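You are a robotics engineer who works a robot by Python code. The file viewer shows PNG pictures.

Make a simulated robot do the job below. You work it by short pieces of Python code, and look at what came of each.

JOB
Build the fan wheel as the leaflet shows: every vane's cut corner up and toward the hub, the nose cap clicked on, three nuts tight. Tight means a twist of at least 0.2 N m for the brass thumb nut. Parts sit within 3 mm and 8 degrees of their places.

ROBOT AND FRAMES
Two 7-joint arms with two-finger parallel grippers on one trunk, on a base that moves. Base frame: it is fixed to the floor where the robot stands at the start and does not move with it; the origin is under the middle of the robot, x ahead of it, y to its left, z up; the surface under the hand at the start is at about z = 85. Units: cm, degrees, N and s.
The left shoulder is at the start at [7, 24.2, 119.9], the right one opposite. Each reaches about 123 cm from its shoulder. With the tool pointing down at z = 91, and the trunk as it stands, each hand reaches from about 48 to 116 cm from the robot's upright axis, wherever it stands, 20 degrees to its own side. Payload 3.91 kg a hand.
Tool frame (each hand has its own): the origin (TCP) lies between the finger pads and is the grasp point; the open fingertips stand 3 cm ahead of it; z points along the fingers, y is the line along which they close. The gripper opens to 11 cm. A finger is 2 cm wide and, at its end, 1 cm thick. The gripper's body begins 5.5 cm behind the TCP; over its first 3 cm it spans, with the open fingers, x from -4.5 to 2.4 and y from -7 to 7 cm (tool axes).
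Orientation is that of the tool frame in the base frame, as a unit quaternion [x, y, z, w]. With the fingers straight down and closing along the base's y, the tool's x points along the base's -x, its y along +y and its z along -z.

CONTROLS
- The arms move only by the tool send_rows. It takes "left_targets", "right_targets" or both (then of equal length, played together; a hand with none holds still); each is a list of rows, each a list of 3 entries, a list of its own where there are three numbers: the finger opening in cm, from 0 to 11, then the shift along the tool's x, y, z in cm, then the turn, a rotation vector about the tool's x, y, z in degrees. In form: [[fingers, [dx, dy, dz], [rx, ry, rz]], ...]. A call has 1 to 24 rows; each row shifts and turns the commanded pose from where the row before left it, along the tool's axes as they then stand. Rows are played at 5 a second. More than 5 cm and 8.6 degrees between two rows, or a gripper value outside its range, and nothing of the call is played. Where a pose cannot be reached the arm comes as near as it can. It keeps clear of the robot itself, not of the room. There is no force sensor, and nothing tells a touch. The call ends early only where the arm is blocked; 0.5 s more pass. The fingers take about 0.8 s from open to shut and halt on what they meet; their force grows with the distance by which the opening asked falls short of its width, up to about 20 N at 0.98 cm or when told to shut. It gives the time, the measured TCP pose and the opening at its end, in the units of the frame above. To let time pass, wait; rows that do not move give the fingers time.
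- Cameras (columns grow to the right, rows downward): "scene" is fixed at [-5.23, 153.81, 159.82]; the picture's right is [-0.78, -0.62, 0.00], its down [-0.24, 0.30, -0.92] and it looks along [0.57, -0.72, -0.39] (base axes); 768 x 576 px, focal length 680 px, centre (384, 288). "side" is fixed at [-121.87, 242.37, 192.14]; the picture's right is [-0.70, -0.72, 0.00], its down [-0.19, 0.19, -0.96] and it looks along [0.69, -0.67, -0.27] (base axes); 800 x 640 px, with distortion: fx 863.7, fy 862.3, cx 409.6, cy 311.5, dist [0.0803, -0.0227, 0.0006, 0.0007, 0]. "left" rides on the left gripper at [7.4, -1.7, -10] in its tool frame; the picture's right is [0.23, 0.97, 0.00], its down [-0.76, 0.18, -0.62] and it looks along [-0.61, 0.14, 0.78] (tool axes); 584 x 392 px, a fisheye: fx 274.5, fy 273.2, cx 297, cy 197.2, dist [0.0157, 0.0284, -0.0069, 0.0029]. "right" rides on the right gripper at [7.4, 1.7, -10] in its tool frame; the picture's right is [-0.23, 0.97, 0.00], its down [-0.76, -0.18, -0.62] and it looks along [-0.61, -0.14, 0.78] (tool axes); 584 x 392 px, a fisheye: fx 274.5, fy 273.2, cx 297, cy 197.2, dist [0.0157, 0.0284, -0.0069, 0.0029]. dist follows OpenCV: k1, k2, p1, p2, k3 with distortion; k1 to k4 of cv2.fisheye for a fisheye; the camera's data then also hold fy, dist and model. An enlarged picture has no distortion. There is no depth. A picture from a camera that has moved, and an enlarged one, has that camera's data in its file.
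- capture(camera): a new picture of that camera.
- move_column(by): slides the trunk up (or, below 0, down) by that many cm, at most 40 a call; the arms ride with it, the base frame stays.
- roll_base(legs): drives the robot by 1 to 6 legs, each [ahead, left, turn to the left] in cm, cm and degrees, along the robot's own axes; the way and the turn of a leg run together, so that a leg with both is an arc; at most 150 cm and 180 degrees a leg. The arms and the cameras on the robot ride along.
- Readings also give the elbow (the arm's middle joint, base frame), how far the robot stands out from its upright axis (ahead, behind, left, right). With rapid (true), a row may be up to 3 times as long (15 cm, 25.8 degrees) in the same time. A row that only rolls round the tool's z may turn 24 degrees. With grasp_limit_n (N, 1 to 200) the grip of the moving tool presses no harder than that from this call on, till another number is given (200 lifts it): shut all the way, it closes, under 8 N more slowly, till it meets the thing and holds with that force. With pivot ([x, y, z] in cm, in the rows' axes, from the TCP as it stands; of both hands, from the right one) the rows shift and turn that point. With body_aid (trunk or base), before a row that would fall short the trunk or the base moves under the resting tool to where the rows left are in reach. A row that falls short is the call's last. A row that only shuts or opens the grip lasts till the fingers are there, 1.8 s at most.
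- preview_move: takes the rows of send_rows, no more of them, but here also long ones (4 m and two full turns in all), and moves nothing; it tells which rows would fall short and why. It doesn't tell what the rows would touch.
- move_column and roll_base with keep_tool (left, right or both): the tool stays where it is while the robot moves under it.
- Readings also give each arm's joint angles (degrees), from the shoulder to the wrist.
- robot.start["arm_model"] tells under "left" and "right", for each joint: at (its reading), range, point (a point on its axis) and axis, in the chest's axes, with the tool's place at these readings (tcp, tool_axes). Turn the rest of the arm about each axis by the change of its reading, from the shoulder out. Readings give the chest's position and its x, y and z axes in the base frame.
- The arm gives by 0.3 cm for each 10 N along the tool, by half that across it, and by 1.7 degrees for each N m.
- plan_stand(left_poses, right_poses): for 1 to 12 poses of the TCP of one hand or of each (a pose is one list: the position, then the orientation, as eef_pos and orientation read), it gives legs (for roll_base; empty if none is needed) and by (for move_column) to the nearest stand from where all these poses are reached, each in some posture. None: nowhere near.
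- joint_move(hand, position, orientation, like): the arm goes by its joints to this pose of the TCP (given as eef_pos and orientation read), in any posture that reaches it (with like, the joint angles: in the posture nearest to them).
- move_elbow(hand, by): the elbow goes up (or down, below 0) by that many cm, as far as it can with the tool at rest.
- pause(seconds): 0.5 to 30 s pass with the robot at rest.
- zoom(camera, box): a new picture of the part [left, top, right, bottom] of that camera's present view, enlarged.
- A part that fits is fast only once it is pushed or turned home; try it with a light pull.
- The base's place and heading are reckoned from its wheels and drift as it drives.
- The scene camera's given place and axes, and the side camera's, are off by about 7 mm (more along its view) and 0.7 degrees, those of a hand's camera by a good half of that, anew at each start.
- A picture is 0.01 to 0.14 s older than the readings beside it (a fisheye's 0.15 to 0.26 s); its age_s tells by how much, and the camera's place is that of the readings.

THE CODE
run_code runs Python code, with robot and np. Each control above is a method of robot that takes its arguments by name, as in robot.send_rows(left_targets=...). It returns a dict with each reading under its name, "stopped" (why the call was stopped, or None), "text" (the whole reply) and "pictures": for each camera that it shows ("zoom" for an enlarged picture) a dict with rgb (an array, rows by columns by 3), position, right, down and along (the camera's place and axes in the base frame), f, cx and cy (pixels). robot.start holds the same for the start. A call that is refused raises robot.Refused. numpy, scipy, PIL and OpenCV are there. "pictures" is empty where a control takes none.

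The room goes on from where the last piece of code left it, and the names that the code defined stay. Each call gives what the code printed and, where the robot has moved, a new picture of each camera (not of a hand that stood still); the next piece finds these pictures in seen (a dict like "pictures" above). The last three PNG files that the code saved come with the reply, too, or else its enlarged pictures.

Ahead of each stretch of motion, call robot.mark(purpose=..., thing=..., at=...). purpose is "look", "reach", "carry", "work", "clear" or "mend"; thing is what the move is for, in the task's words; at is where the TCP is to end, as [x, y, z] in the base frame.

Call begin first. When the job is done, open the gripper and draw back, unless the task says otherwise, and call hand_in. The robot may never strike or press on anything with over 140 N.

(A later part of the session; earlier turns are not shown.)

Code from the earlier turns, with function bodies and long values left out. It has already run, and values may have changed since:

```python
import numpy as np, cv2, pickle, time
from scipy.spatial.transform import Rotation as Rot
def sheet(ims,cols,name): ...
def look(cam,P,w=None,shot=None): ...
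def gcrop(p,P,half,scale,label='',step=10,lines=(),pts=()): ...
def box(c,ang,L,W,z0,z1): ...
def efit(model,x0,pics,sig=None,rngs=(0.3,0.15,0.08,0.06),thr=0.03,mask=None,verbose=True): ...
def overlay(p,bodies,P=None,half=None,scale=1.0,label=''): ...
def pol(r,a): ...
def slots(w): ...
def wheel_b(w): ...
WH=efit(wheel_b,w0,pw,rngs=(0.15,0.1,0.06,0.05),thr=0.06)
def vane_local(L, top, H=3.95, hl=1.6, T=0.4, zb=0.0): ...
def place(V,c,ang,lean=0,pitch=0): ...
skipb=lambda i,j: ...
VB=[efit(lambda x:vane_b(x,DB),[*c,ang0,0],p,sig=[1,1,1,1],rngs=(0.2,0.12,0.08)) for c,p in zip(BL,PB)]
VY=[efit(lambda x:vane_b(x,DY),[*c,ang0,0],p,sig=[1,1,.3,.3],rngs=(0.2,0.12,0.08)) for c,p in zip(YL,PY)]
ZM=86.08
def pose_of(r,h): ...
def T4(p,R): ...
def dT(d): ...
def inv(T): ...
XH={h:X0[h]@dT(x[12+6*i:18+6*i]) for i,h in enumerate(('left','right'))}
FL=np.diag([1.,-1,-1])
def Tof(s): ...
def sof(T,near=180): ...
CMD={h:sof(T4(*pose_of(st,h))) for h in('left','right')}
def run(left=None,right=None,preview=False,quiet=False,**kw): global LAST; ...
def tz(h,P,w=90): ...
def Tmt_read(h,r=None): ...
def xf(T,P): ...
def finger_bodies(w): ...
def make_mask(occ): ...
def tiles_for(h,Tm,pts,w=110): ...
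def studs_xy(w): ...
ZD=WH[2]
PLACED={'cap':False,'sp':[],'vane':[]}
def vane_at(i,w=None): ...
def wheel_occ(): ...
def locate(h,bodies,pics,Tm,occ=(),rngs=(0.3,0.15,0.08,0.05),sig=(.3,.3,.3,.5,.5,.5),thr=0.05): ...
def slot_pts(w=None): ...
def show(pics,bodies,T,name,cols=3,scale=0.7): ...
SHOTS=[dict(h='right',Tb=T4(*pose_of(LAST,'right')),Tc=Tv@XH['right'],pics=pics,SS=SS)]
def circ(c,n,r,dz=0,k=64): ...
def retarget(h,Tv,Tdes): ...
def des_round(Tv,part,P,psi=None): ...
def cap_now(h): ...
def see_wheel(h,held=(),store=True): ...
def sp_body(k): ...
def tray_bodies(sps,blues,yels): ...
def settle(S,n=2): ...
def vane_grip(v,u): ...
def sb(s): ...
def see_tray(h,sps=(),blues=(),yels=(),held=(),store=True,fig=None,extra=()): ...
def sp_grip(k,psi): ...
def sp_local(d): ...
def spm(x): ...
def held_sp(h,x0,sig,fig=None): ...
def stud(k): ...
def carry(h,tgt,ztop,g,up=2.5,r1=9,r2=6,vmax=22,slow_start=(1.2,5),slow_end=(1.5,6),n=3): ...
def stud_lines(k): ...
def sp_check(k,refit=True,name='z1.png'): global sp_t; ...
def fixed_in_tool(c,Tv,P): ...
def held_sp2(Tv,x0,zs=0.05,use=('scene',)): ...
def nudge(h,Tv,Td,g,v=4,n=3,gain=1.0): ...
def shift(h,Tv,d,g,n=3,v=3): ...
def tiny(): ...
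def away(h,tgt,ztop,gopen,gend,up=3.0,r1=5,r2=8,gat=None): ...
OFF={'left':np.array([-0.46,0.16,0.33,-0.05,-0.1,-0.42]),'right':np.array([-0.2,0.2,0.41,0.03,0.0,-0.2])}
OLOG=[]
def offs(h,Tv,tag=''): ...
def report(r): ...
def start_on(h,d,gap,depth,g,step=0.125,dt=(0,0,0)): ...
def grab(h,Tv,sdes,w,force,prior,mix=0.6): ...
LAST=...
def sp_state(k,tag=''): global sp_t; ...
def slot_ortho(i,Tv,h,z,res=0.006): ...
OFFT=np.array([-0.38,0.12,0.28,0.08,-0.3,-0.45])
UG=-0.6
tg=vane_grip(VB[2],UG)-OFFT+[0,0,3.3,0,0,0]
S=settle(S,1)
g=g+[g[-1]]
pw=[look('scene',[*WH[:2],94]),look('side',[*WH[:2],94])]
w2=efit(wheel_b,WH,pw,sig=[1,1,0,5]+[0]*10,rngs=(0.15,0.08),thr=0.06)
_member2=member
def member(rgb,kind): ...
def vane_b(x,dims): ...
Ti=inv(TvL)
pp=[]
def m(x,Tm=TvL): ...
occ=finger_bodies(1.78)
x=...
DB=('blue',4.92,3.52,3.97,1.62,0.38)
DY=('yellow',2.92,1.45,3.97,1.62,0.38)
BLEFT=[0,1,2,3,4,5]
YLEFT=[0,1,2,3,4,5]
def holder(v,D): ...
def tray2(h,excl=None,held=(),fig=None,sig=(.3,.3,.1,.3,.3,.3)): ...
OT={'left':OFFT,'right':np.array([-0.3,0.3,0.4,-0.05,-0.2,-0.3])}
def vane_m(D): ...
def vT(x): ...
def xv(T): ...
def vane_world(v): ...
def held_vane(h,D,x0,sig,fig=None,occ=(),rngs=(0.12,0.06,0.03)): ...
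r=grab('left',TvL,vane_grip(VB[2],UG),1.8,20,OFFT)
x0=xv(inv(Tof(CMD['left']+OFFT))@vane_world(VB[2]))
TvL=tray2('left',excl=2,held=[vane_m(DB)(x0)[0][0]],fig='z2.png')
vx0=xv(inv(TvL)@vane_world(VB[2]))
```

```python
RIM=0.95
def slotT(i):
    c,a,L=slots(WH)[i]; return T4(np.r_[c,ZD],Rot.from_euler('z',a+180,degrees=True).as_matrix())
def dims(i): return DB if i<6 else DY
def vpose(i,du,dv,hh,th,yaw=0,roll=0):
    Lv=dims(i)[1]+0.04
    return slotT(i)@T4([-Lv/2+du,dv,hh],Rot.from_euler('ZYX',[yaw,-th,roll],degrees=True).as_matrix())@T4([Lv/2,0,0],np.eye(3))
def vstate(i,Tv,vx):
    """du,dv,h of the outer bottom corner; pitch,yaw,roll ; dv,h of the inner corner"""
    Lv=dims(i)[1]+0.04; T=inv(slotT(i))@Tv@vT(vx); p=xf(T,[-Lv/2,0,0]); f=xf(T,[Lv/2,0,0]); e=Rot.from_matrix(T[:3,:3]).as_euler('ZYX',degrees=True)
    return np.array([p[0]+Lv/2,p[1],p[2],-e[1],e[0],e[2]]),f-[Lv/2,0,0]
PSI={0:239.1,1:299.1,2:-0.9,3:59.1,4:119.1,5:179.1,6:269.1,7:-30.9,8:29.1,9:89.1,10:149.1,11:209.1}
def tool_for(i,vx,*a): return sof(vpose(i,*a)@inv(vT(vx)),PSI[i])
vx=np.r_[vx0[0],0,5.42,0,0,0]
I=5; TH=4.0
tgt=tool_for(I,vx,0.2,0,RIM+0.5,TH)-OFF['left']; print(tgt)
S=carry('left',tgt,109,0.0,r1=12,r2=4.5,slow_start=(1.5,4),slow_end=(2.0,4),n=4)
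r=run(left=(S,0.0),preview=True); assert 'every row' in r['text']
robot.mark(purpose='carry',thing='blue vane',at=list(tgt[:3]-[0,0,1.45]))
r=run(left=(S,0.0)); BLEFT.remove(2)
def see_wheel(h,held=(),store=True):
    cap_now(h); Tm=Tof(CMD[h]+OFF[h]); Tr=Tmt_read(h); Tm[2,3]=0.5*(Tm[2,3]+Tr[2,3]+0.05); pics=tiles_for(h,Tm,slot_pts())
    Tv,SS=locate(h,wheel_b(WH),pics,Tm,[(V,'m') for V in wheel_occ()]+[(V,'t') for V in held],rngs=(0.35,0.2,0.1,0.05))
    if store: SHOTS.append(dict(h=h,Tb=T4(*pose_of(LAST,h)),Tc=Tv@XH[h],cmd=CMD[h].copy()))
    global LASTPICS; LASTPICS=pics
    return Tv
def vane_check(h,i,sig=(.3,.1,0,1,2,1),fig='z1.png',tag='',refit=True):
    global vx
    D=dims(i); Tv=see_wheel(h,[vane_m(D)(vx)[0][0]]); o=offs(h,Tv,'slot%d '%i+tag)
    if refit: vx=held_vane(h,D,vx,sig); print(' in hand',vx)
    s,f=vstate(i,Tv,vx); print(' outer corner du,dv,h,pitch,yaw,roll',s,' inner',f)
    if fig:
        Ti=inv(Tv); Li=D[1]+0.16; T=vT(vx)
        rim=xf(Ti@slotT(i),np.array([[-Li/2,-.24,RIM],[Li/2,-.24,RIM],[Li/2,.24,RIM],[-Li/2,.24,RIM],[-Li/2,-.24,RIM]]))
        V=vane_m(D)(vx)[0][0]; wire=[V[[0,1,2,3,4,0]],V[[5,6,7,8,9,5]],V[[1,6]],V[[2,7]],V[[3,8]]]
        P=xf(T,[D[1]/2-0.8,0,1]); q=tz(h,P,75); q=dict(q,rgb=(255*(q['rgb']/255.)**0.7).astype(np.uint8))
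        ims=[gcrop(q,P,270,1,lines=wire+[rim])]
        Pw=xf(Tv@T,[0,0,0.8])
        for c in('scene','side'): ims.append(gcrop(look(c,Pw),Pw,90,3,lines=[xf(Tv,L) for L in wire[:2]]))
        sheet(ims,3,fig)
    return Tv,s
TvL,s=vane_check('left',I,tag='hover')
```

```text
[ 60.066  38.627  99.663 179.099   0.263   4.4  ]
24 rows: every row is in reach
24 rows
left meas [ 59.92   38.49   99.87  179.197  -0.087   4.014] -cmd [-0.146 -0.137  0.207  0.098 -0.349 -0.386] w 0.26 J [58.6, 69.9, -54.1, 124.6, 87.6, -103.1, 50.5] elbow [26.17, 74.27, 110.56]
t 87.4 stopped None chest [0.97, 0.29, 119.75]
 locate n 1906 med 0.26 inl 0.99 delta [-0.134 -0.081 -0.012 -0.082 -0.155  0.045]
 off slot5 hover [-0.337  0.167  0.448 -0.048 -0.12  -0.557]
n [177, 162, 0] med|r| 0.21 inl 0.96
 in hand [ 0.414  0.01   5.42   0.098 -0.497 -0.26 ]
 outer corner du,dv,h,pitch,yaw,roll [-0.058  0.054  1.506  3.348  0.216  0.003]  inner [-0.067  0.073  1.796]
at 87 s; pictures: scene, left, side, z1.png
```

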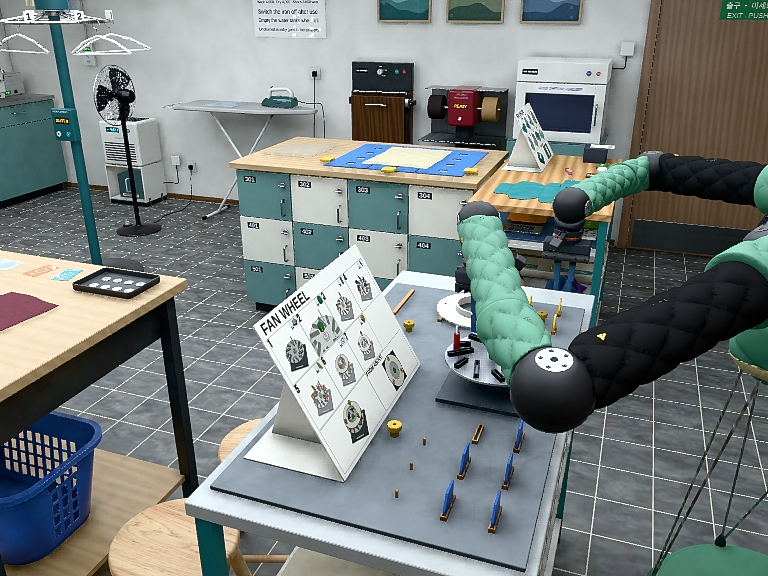

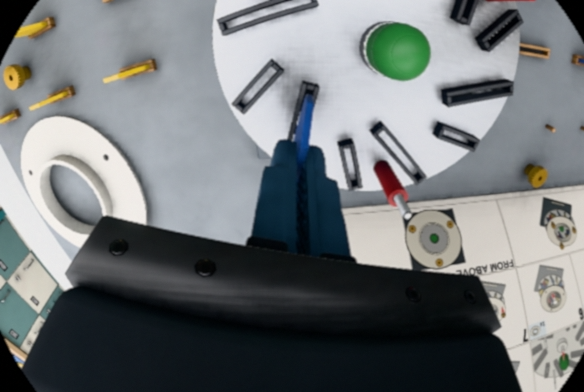

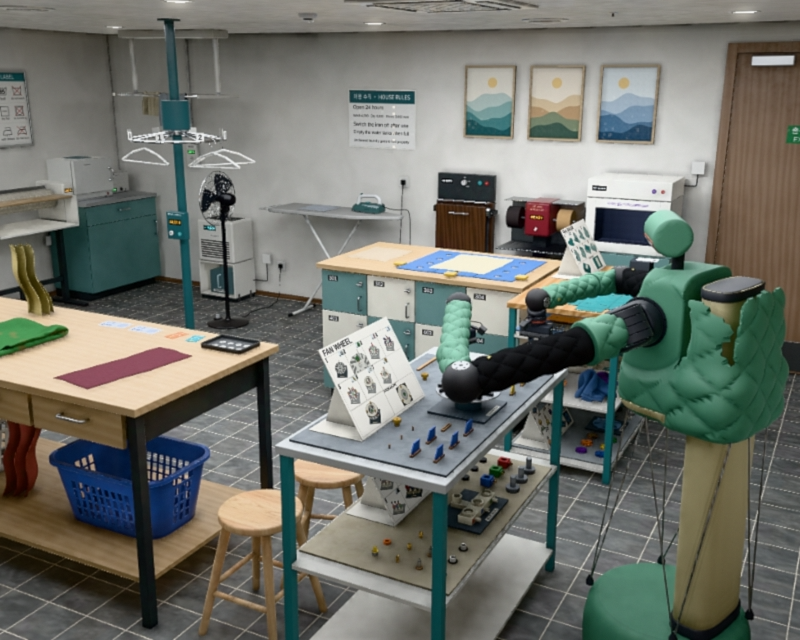

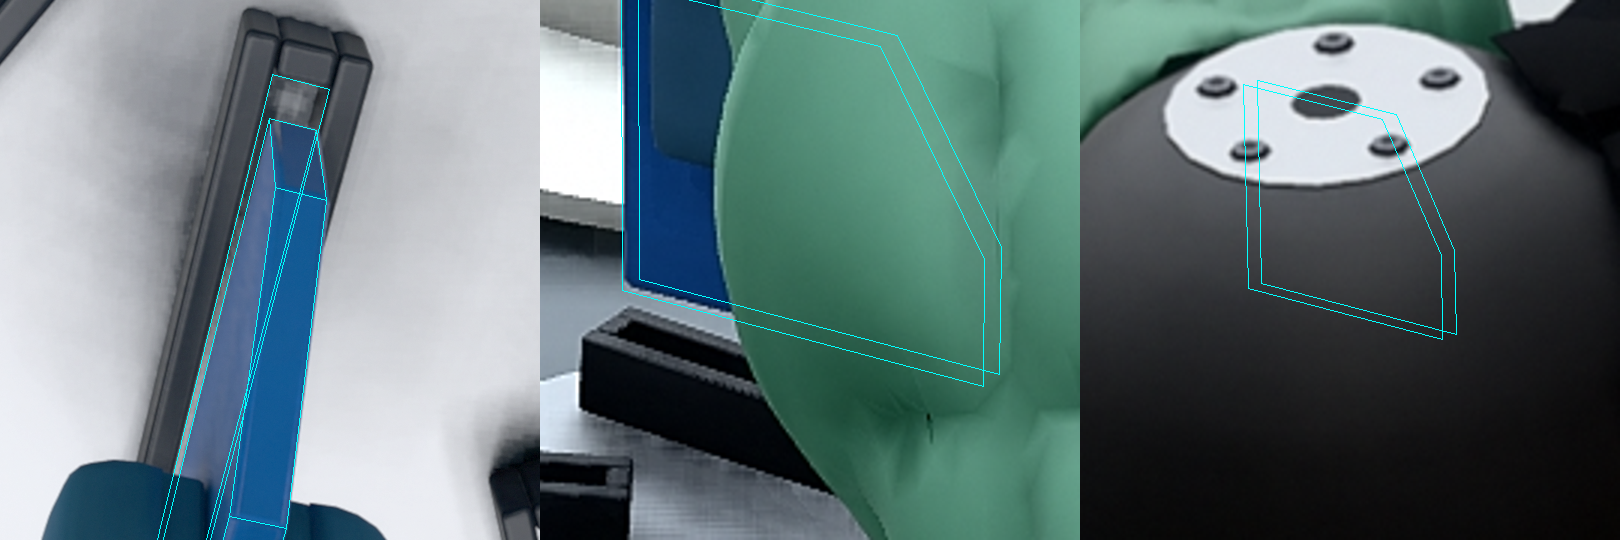

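```python
def vmove(h,i,o,seq,g=0.0,n=2,quiet=True):
    S=[tool_for(i,vx,*a)-o for a in seq]
    r=run(**{h:(settle(S,n),g)},quiet=quiet)
    if r['stopped']: print('stopped',r['stopped'])
    return r
def lin(a,b,n): a=np.array(a,float); b=np.array(b,float); return [a+(b-a)*(k+1)/n for k in range(n)]
robot.mark(purpose='work',thing='blue vane',at=list(tgt[:3]-[0,0,1.45]))
o=OLOG[-1][3].copy(); th=s[3]
r=vmove('left',I,o,lin(s[:4],[0.2,0,RIM+0.12,th],3),n=3)
TvL,s=vane_check('left',I,tag='low',refit=False)
```

```text
locate n 1827 med 0.23 inl 0.99 delta [-0.069  0.053 -0.013 -0.005 -0.109 -0.171]
 off slot5 low [-0.399  0.302  0.437  0.171 -0.197 -0.509]
 outer corner du,dv,h,pitch,yaw,roll [ 0.268 -0.135  1.057  3.394  0.217  0.063]  inner [ 0.259 -0.116  1.351]
at 89 s; pictures: scene, left, side, z1.png
```

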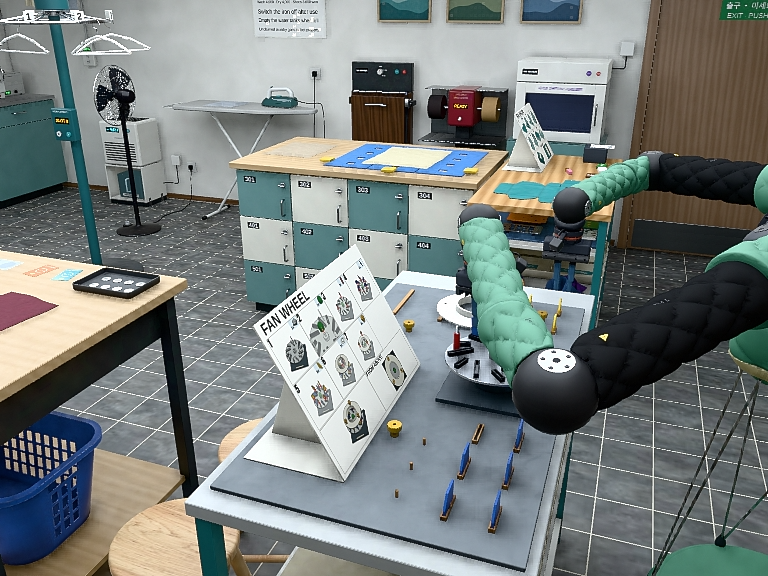

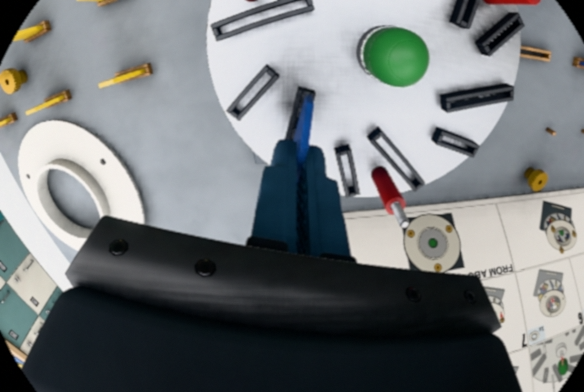

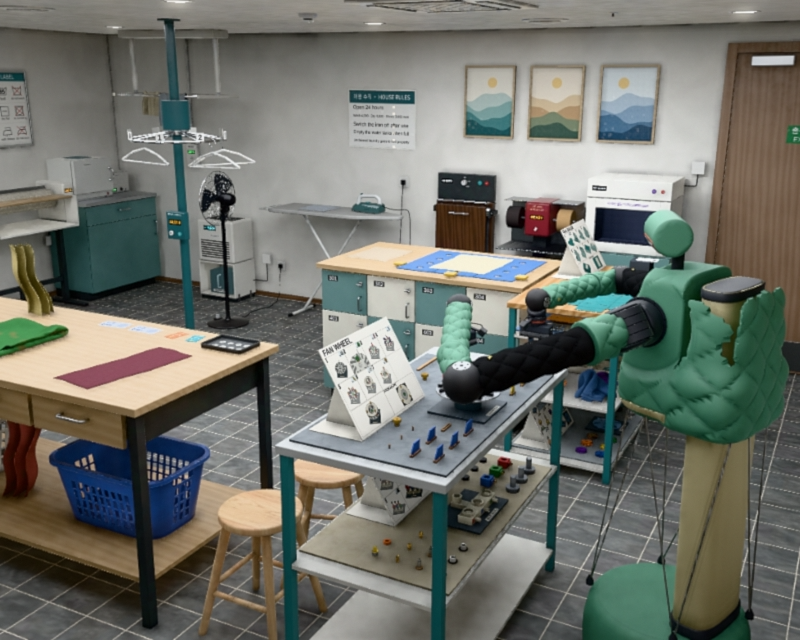

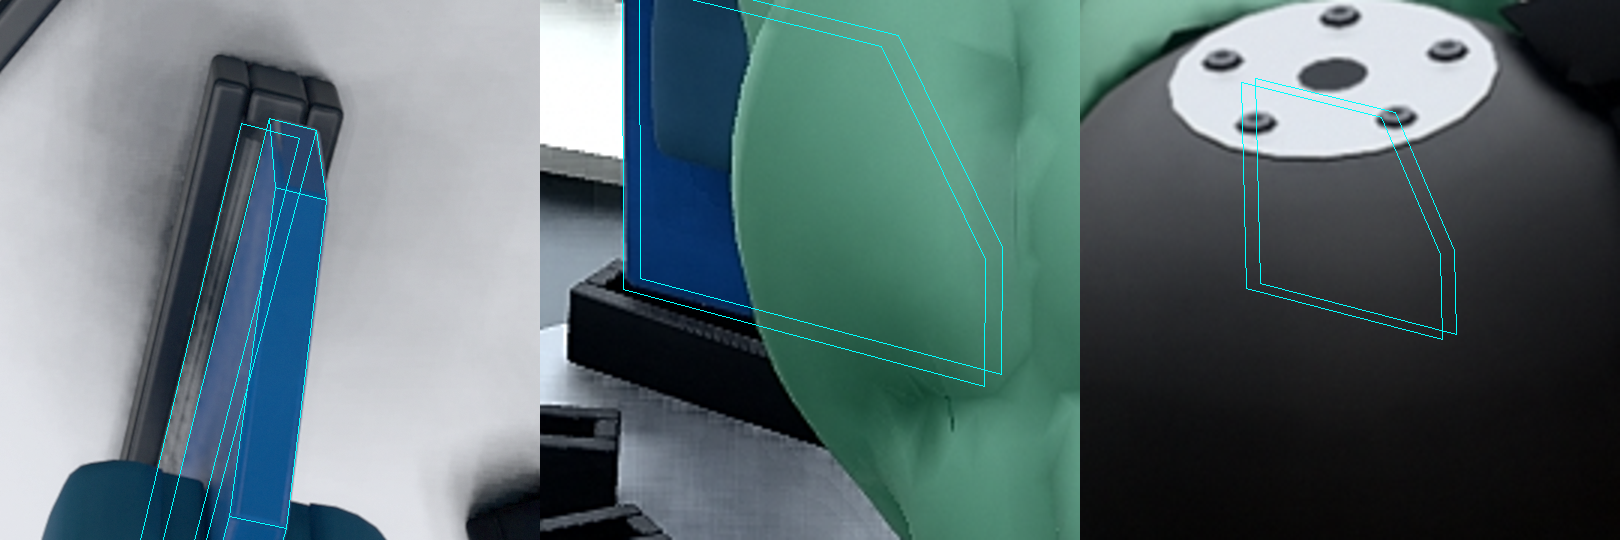

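```python
o=OLOG[-1][3].copy(); o[4:]=OLOG[-2][3][4:]
seq=[(0.24,-0.10,RIM-0.02,th),(0.22,-0.06,RIM-0.1,th),(0.2,-0.02,RIM-0.14,th),(0.2,0.02,RIM-0.17,th),(0.2,0.05,RIM-0.19,th),(0.2,0.02,RIM-0.21,th),(0.2,0,RIM-0.23,th)]
r=vmove('left',I,o,seq,n=2)
TvL,s=vane_check('left',I,tag='in')
```

```text
locate n 1825 med 0.21 inl 0.99 delta [-0.077  0.041 -0.06  -0.054 -0.045  0.106]
 off slot5 in [-0.388  0.29   0.447 -0.108 -0.147 -0.447]
n [182, 154, 0] med|r| 0.27 inl 0.96
 in hand [ 0.411  0.011  5.42   0.086 -0.339 -0.283]
 outer corner du,dv,h,pitch,yaw,roll [ 0.198  0.023  0.72   3.615 -0.258  0.034]  inner [0.188 0.001 1.033]
at 91 s; pictures: scene, left, side, z1.png
```

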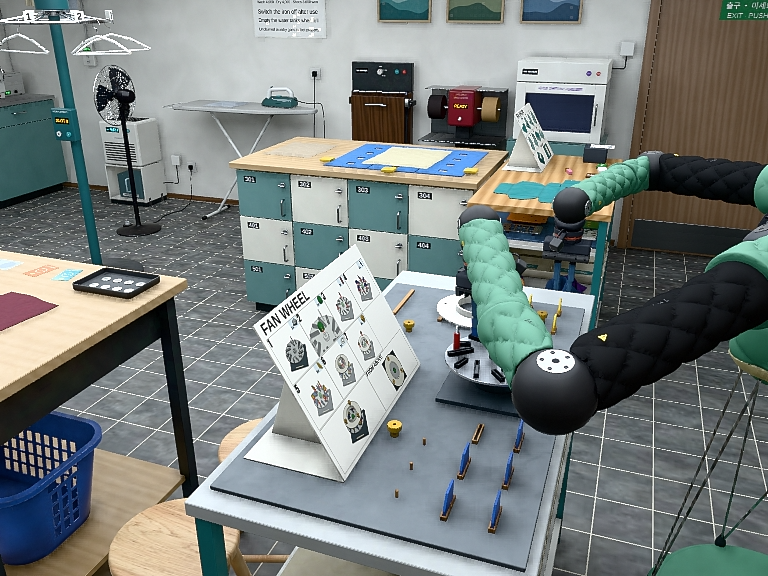

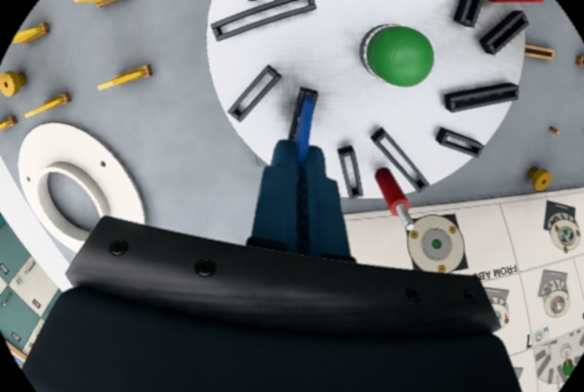

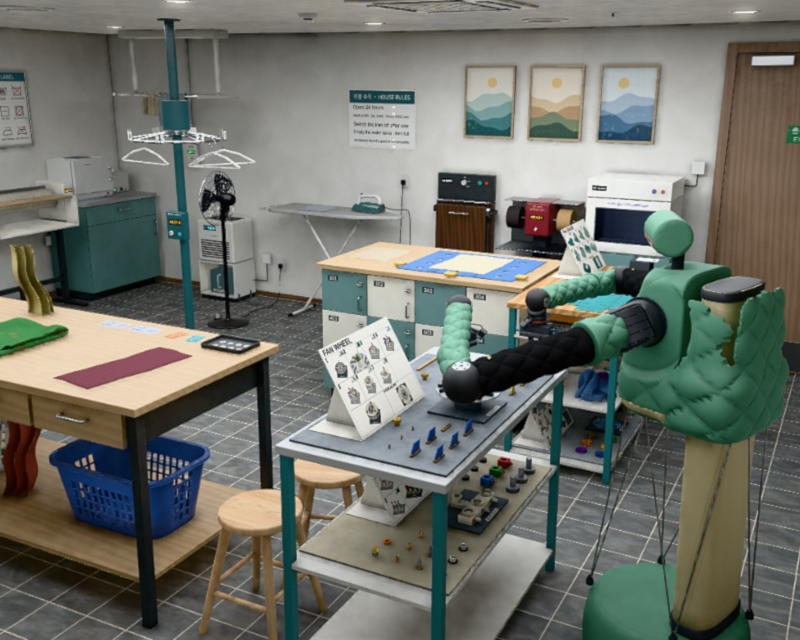

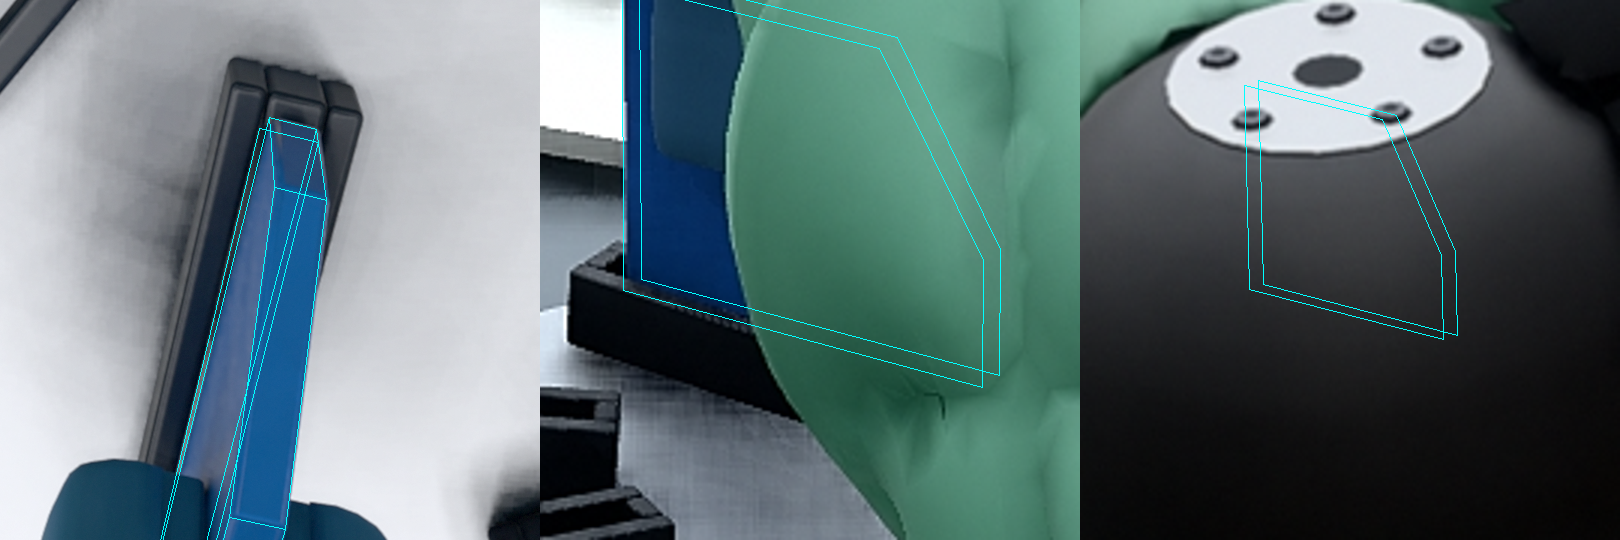

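```python
def seat_seq(s):
    th=s[3]; h0=min(s[2],RIM-0.2)
    return [(0.5*s[0]-0.03,0,h0,th),(-0.07,0,h0,th),(-0.08,0,h0-0.02,th*0.7),(-0.07,0,h0-0.08,th*0.35),(-0.04,0,h0-0.22,0),(-0.01,0,0.25,0),(0,0,0.05,0),(0,0,-0.08,0)]
o=OLOG[-1][3].copy(); o[3]=0.05
r=vmove('left',I,o,seat_seq(s),n=2)
TvL,s=vane_check('left',I,tag='seated')
```

```text
locate n 1862 med 0.30 inl 0.99 delta [-0.068  0.089 -0.042  0.166 -0.008  0.12 ]
 off slot5 seated [-0.4    0.337  0.498 -0.119 -0.366 -0.405]
n [113, 131, 0] med|r| 0.65 inl 0.82
 in hand [-0.212  0.089  5.42  -0.435 -4.346  0.478]
 outer corner du,dv,h,pitch,yaw,roll [-0.602 -0.06   0.138 -3.968 -0.938 -0.315]  inner [-0.614 -0.141 -0.205]
at 93 s; pictures: scene, left, side, z1.png
```

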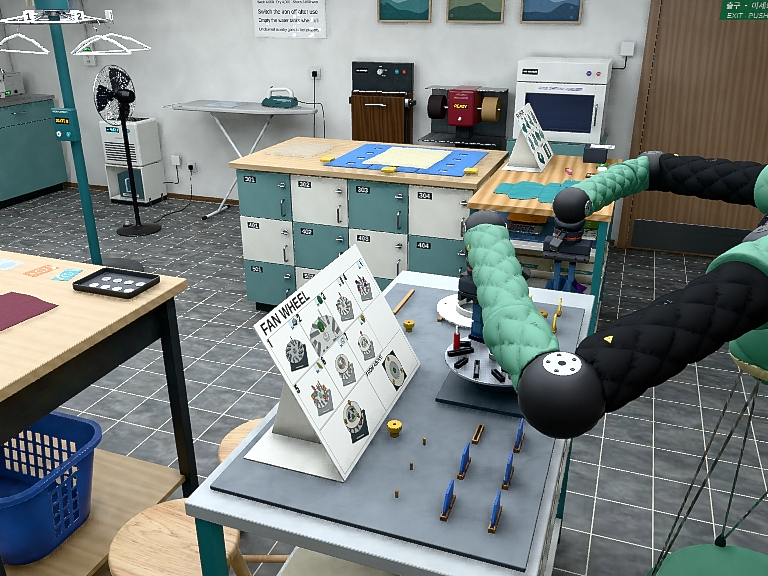

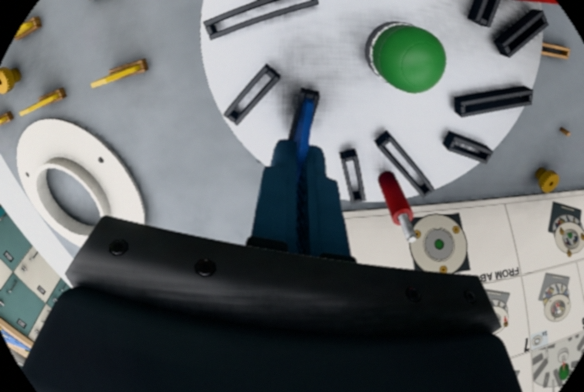

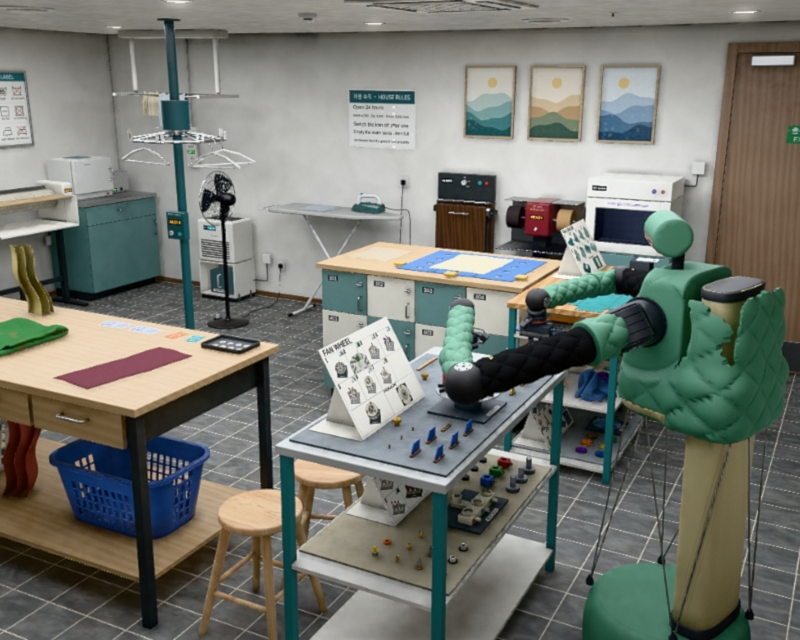

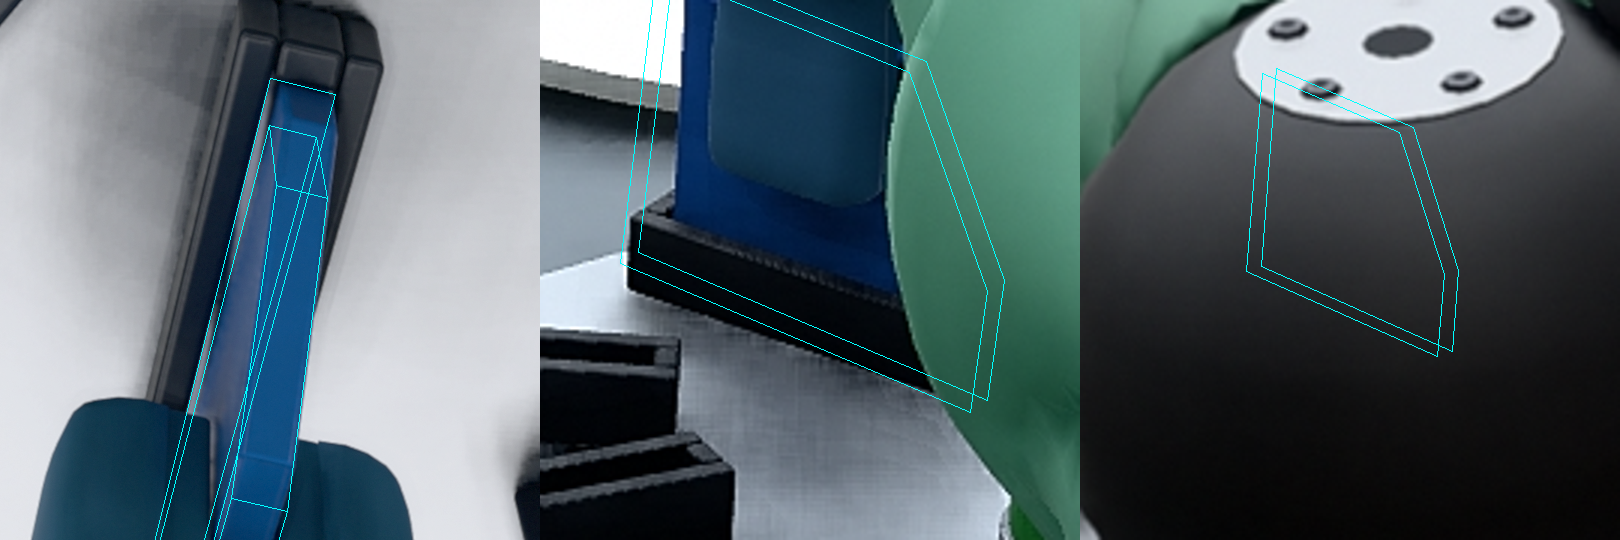

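```python
vx=np.array([0.411,0.011,5.42,0.086,-0.339,-0.283]); print(vstate(I,TvL,vx))
def wire_of(V): return [V[[0,1,2,3,4,0]],V[[5,6,7,8,9,5]],V[[1,6]],V[[2,7]],V[[3,8]],V[[4,9]]]
def seated_fig(h,i,Tv,fig='z1.png'):
    V=vane_at(i); Ti=inv(Tv); P=xf(Ti@slotT(i),[dims(i)[1]/2-0.8,0,2]); q=tz(h,P,75); q=dict(q,rgb=(255*(q['rgb']/255.)**0.7).astype(np.uint8))
    ims=[gcrop(q,P,270,0.85,lines=[xf(Ti,L) for L in wire_of(V)])]; Pw=V.mean(0)
    for c in('scene','side'): ims.append(gcrop(look(c,Pw),Pw,90,2.55,lines=wire_of(V)[:2]))
    sheet(ims,3,fig)
seated_fig('left',I,TvL)
```

```text
(array([ 0.016, -0.021, -0.031,  0.039, -0.169,  0.22 ]), array([ 0.016, -0.036, -0.028]))
at 93 s; pictures: z1.png
```

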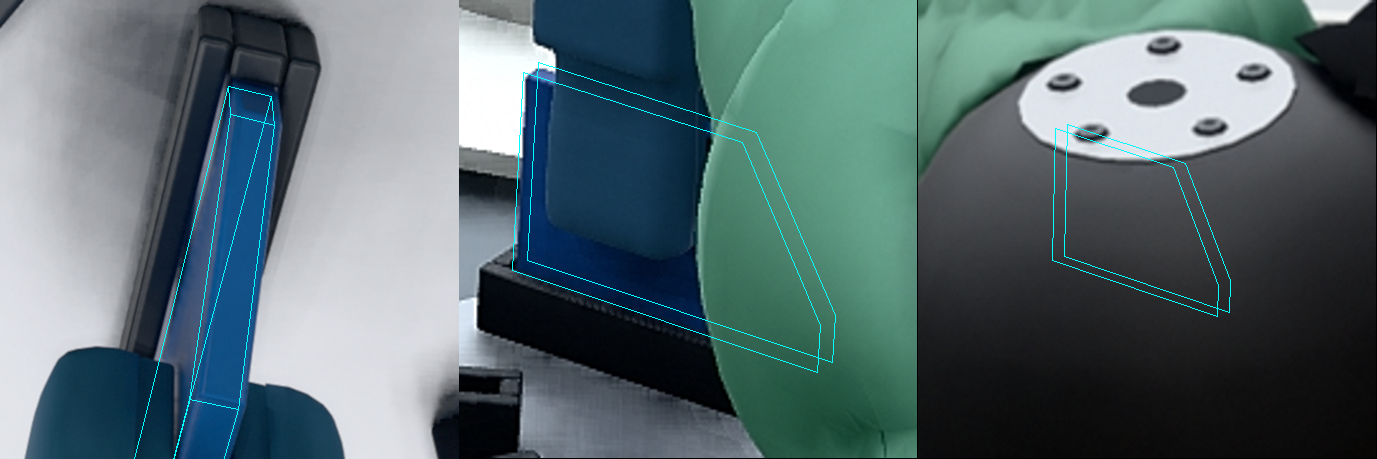

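```python
PLACED['vane'].append(5)
OFF['left']=np.array([-0.43,0.28,0.43,0.02,-0.22,-0.42]); OFFT=np.array([-0.44,0.17,0.34,0.25,-0.15,-0.42]); OT['left']=OFFT
def to_vane(h,k,u,gopen,ztop=104.0):
    V=VB if h=='left' else VY; tg=vane_grip(V[k],u)-OT[h]+[0,0,3.3,0,0,0]
    S,g=away(h,tg,ztop,gopen,1.8,up=3.8,r2=5); S=settle(S,1); g=g+[g[-1]]
    k0=next(i for i,s in enumerate(S) if s[2]>ztop-1.0)+1; g=[gopen]*k0+[1.8]*(len(S)-k0)
    r=run(**{h:(S,g)},preview=True); assert 'every row' in r['text']
    robot.mark(purpose='reach',thing='blue vane' if h=='left' else 'yellow vane',at=list(tg[:3]-[0,0,3.3]))
    r=run(**{h:(S,g)}); assert not r['stopped']
    return tray2(h,sig=(.3,.3,.1,.1,.1,.3))
def pick_vane(h,k,u,Tv,fig=None):
    global vx
    V,D,L=(VB,DB,BLEFT) if h=='left' else (VY,DY,YLEFT)
    r=grab(h,Tv,vane_grip(V[k],u),1.8,20,OT[h])
    x0=xv(inv(Tof(CMD[h]+OT[h]))@vane_world(V[k]))
    T=tray2(h,excl=k,held=[vane_m(D)(x0)[0][0]],fig=fig,sig=(.3,.3,.05,.1,.1,.3)); offs(h,T,'grip')
    x1=xv(inv(T)@vane_world(V[k])); print('from table',x1,'by command',x0)
    vx=np.r_[x1[0]-0.05,0.01,0.6*x1[2]+0.4*x0[2],*VXR[h]]; vx[4]=0.5*(x1[4]+VXR[h][1])
    assert 0.15<LAST[h+'_grip_width']<0.5; L.remove(k)
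VXR={'left':(0.09,-0.3,-0.27),'right':(0,0,0)}
def to_slot(h,i,th,ztop=109):
    tgt=tool_for(i,vx,0.2,0,RIM+0.6,th)-OFF[h]
    S=carry(h,tgt,ztop,0.0,r1=12,r2=4.5,slow_start=(1.5,4),slow_end=(2.0,4),n=3)
    r=run(**{h:(S,0.0)},preview=True); assert 'every row' in r['text']
    robot.mark(purpose='carry',thing='blue vane' if i<6 else 'yellow vane',at=list(tgt[:3]-[0,0,1.55]))
    r=run(**{h:(S,0.0)}); assert not r['stopped']
    return vane_check(h,i,tag='hover')
TvL=to_vane('left',5,-2.05,1.2)
pick_vane('left',5,-2.05,TvL,fig='z2.png')
P=vane_at(5).mean(0); gcrop(look('side',P),P,100,3,lines=wire_of(vane_at(5))[:2]).save('z1.png')
```

```text
20 rows: every row is in reach
20 rows
left meas [ 40.34   55.47   94.49  107.819  -0.185   0.135] -cmd [-0.2    0.122  0.01  -0.231 -0.335 -0.285] w 1.79 J [52.5, 108.0, -68.2, 136.7, 87.1, -72.1, -40.7] elbow [-2.75, 76.55, 129.44]
t 97.6 stopped None chest [0.79, 0.4, 120.14]
 locate n 1099 med 0.45 inl 0.98 delta [ 0.042  0.182 -0.015  0.276  0.301  0.06 ]
 off hover [-0.28   0.268  0.355  0.19   0.049 -0.064]
corr [-0.096 -0.059 -3.309  0.036  0.     0.   ]
6 rows
left meas [ 40.2    55.57   91.17  107.979  -0.438   0.177] -cmd [-0.245  0.281 -0.001 -0.107 -0.588 -0.243] w 0.29 J [50.2, 106.8, -70.6, 136.0, 83.7, -68.9, -39.7] elbow [-1.53, 77.01, 128.92]
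t 99.2 stopped None chest [0.78, 0.4, 120.14]
 locate n 850 med 0.42 inl 1.00 delta [ 0.263  0.194 -0.107  1.08  -0.283  0.215]
 off grip [-0.338  0.481  0.447  0.035 -0.756  0.518]
from table [ 1.839  0.014  5.53  -1.08   0.283 -0.179] by command [2.075 0.111 5.431 0.    0.    0.036]
at 99 s; pictures: scene, left, side, z2.png, z1.png
```

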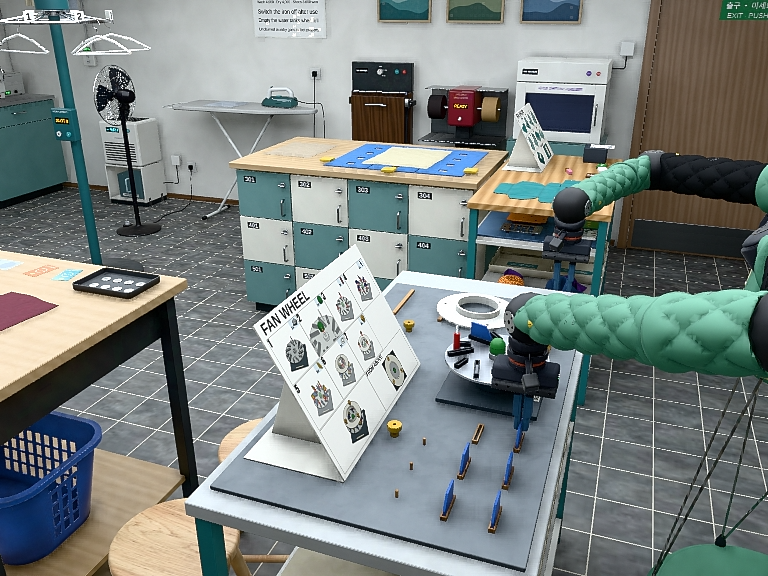

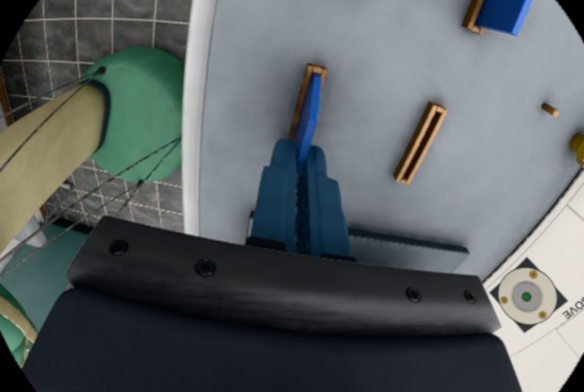

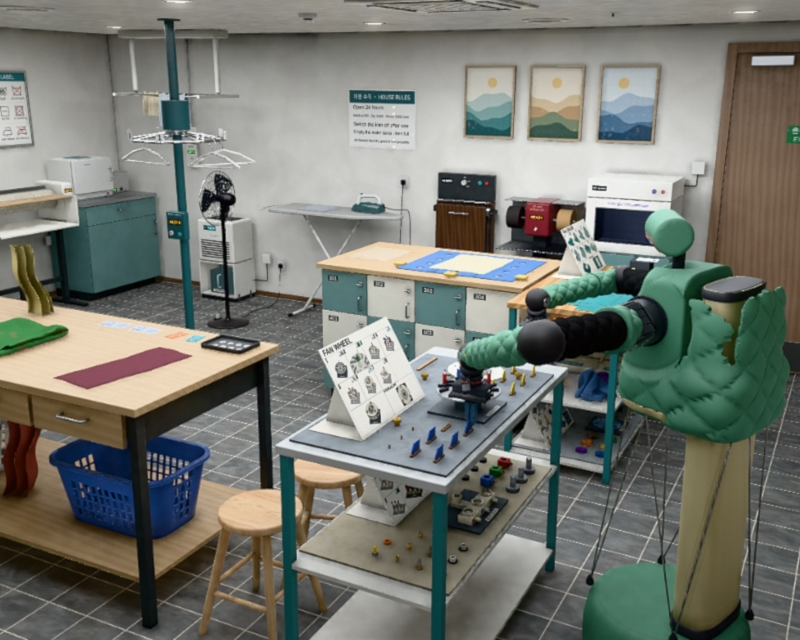

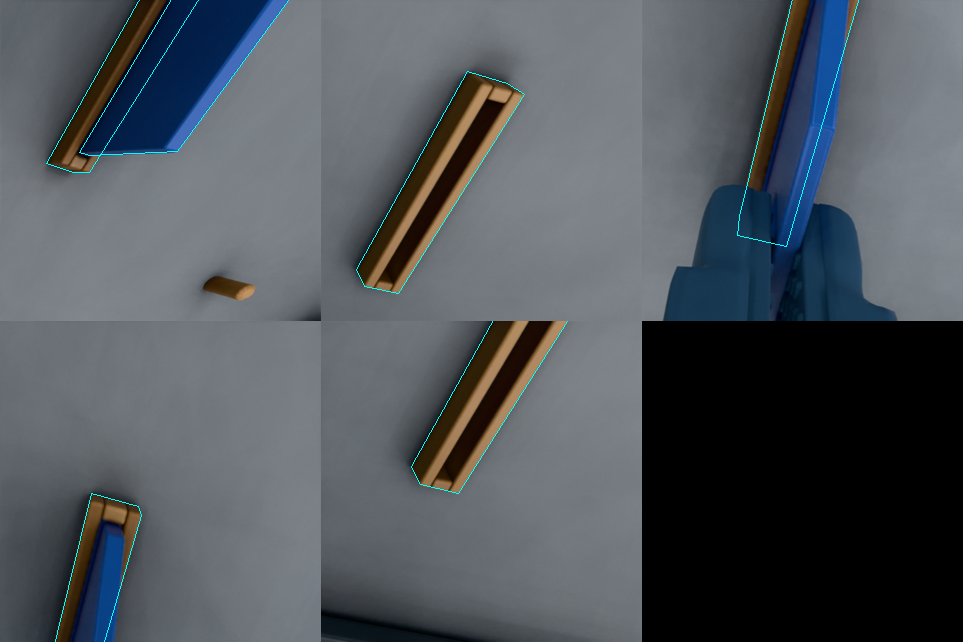

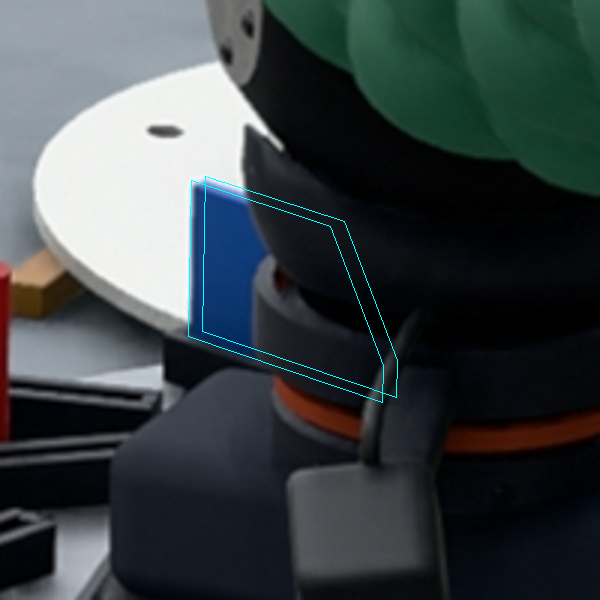

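```python
I=4
def to_slot(h,i,th,ztop=109,du=0.2):
    tgt=tool_for(i,vx,du,0,RIM+0.6,th)-OFF[h]
    S=carry(h,tgt,ztop,0.0,r1=12,r2=4.5,slow_start=(1.5,4),slow_end=(2.0,4),n=3)
    r=run(**{h:(S,0.0)},preview=True); assert 'every row' in r['text']
    robot.mark(purpose='carry',thing='blue vane' if i<6 else 'yellow vane',at=list(tgt[:3]-[0,0,1.55]))
    r=run(**{h:(S,0.0)}); assert not r['stopped']
    return vane_check(h,i,tag='hover')
TvL,s=to_slot('left',I,4.0,du=0.12)
```

```text
20 rows: every row is in reach
20 rows
left meas [ 53.69   33.56   99.8   118.348   3.593   1.994] -cmd [-0.045  0.132  0.076 -0.458 -0.173 -0.296] w 0.28 J [62.9, 69.9, -60.4, 134.8, 85.9, -103.2, 0.7] elbow [26.91, 74.15, 111.68]
t 103.3 stopped None chest [1.02, 0.23, 119.92]
 locate n 2105 med 0.33 inl 0.99 delta [ 0.004  0.184 -0.04  -0.018  0.084  0.289]
 off slot4 hover [-0.269  0.37   0.427 -0.269 -0.138 -0.395]
n [184, 267, 6] med|r| 0.17 inl 0.99
 in hand [ 1.846  0.017  5.49   0.02   0.141 -0.053]
 outer corner du,dv,h,pitch,yaw,roll [ 0.185 -0.181  1.544  4.234 -0.507 -0.052]  inner [ 0.171 -0.224  1.91 ]
at 103 s; pictures: scene, left, side, z1.png
```

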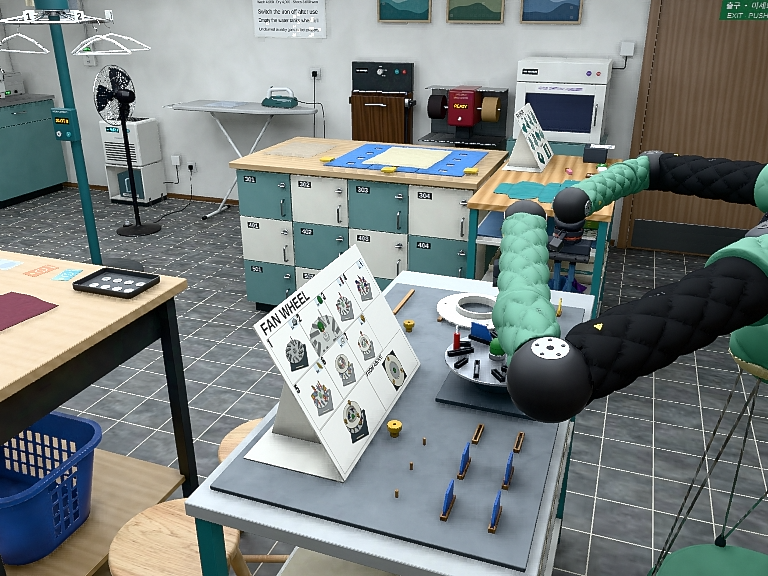

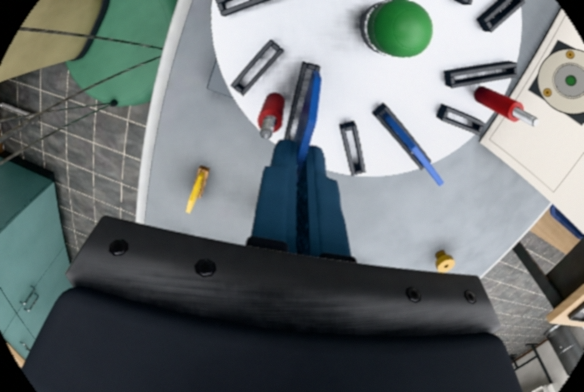

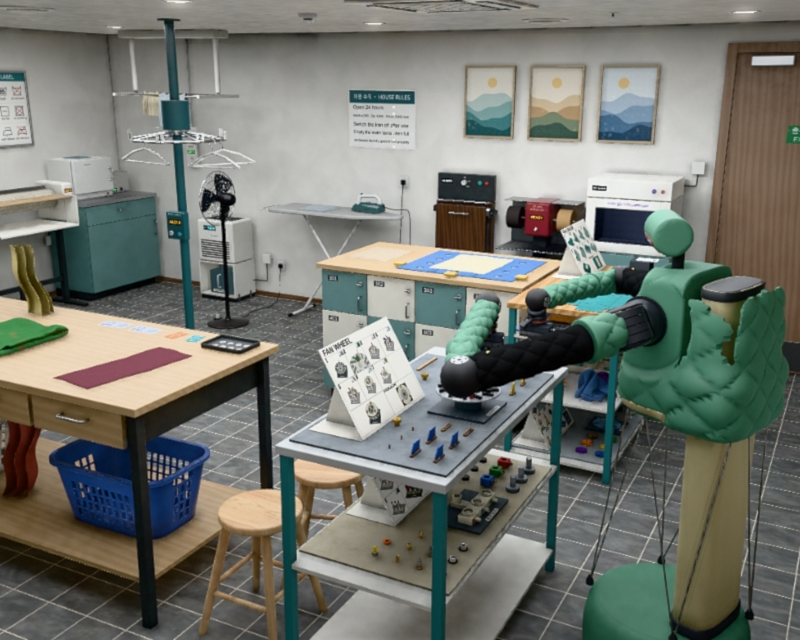

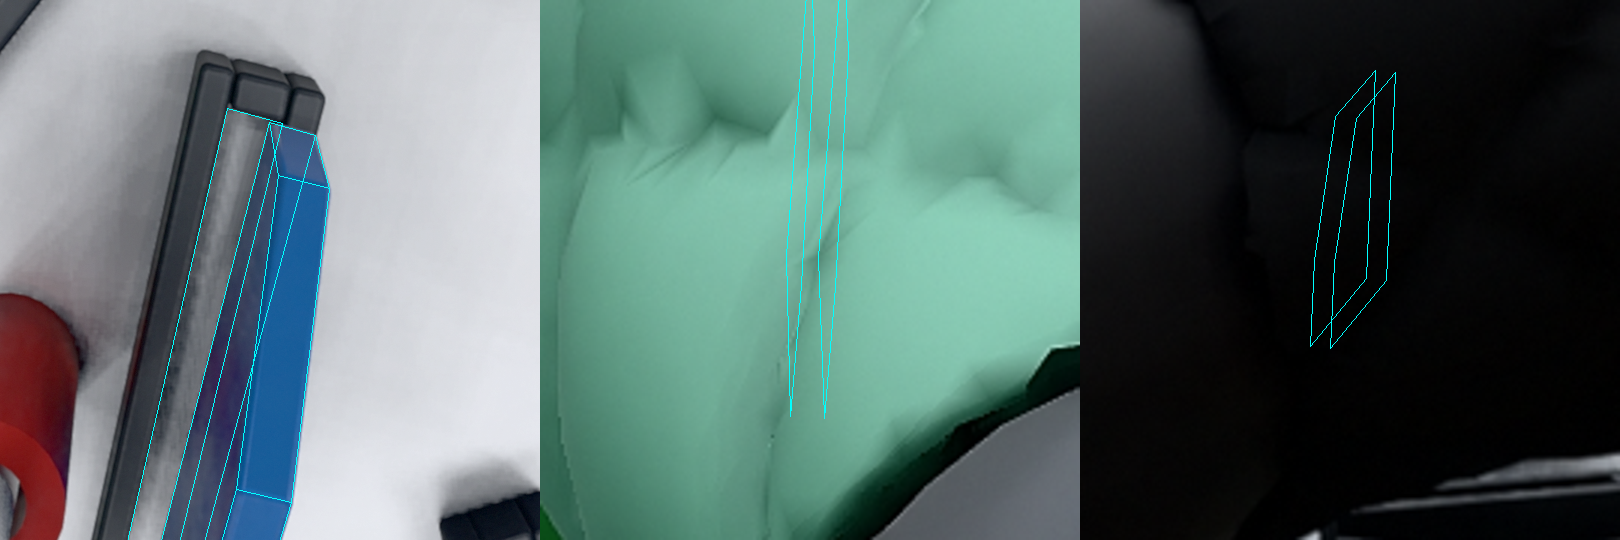

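```python
def low_step(h,i,s,du=0.17,mix=0.6):
    o=OLOG[-1][3].copy(); om=o*mix+OFF[h]*(1-mix); om[3:]=o[3:]; om[2]=o[2]*0.8+OFF[h][2]*0.2
    c=CMD[h].copy(); t=tool_for(i,vx,du,0,RIM+0.13,s[3])-om
    t[4:]=c[4:]      # keep the lean as it is
    Tt=Tof(t+om); e,_=vstate(i,Tt,vx); t[:3]+=slotT(i)[:3,:3]@(np.array([du,0,RIM+0.13])-e[:3])
    robot.mark(purpose='work',thing='blue vane' if i<6 else 'yellow vane',at=list(t[:3]-[0,0,1.1]))
    run(**{h:(settle([c+(t-c)*k for k in(0.35,0.75,1)],3),0.0)},quiet=True)
    return vane_check(h,i,tag='low',refit=False)
def rel_seq(h,i,s,seq,n=2,yawfix=0.0):
    """move the outer corner through (du,dv,h,pitch) targets, relative to the seen state s"""
    c=CMD[h].copy(); base=tool_for(i,vx,*s[:4]); S=[c+tool_for(i,vx,*a)-base for a in seq]
    for k,x in enumerate(S):
        if yawfix: 
            f=min(1,(k+1)/3); d=tool_for(i,vx,*seq[k],yawfix*f)-tool_for(i,vx,*seq[k]); S[k]=x+d
    r=run(**{h:(settle(S,n),0.0)},quiet=True)
    if r['stopped']: print('stopped',r['stopped'])
def entry(h,i,s,du=0.17):
    d0=s[1]; sg=-1 if d0>0 else 1; th=s[3]; m=abs(d0)
    dvs=[d0+sg*min(0.035,m),d0*0.4,sg*0.005,sg*0.035,sg*0.06,sg*0.02,-sg*0.01]
    hs=[RIM-0.02,RIM-0.1,RIM-0.14,RIM-0.17,RIM-0.19,RIM-0.21,RIM-0.23]
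    rel_seq(h,i,s,[(du+(s[0]-du)*max(0,1-(k+1)/3),dv,hh,th) for k,(dv,hh) in enumerate(zip(dvs,hs))])
    return vane_check(h,i,tag='in',sig=(.1,.05,0,.3,2,.3))
TvL,s=low_step('left',I,s,du=0.14)
if abs(s[1])<0.2 and s[2]>RIM: TvL,s=entry('left',I,s,du=0.14)
```

```text
locate n 2184 med 0.29 inl 0.99 delta [0.088 0.079 0.012 0.121 0.025 0.308]
 off slot4 low [-0.405  0.395  0.474 -0.283 -0.257 -0.301]
 outer corner du,dv,h,pitch,yaw,roll [ 0.223  0.046  1.126  4.174 -0.016  0.053]  inner [0.21  0.045 1.487]
 locate n 1878 med 0.28 inl 0.99 delta [ 0.059  0.109 -0.     0.018  0.02   0.304]
 off slot4 in [-0.364  0.385  0.512 -0.283 -0.212 -0.394]
n [179, 272, 8] med|r| 0.25 inl 0.96
 in hand [1.842 0.012 5.49  0.055 0.226 0.1  ]
 outer corner du,dv,h,pitch,yaw,roll [ 0.107 -0.019  0.754  4.254 -0.165 -0.005]  inner [ 0.093 -0.034  1.122]
at 107 s; pictures: scene, left, side, z1.png
```

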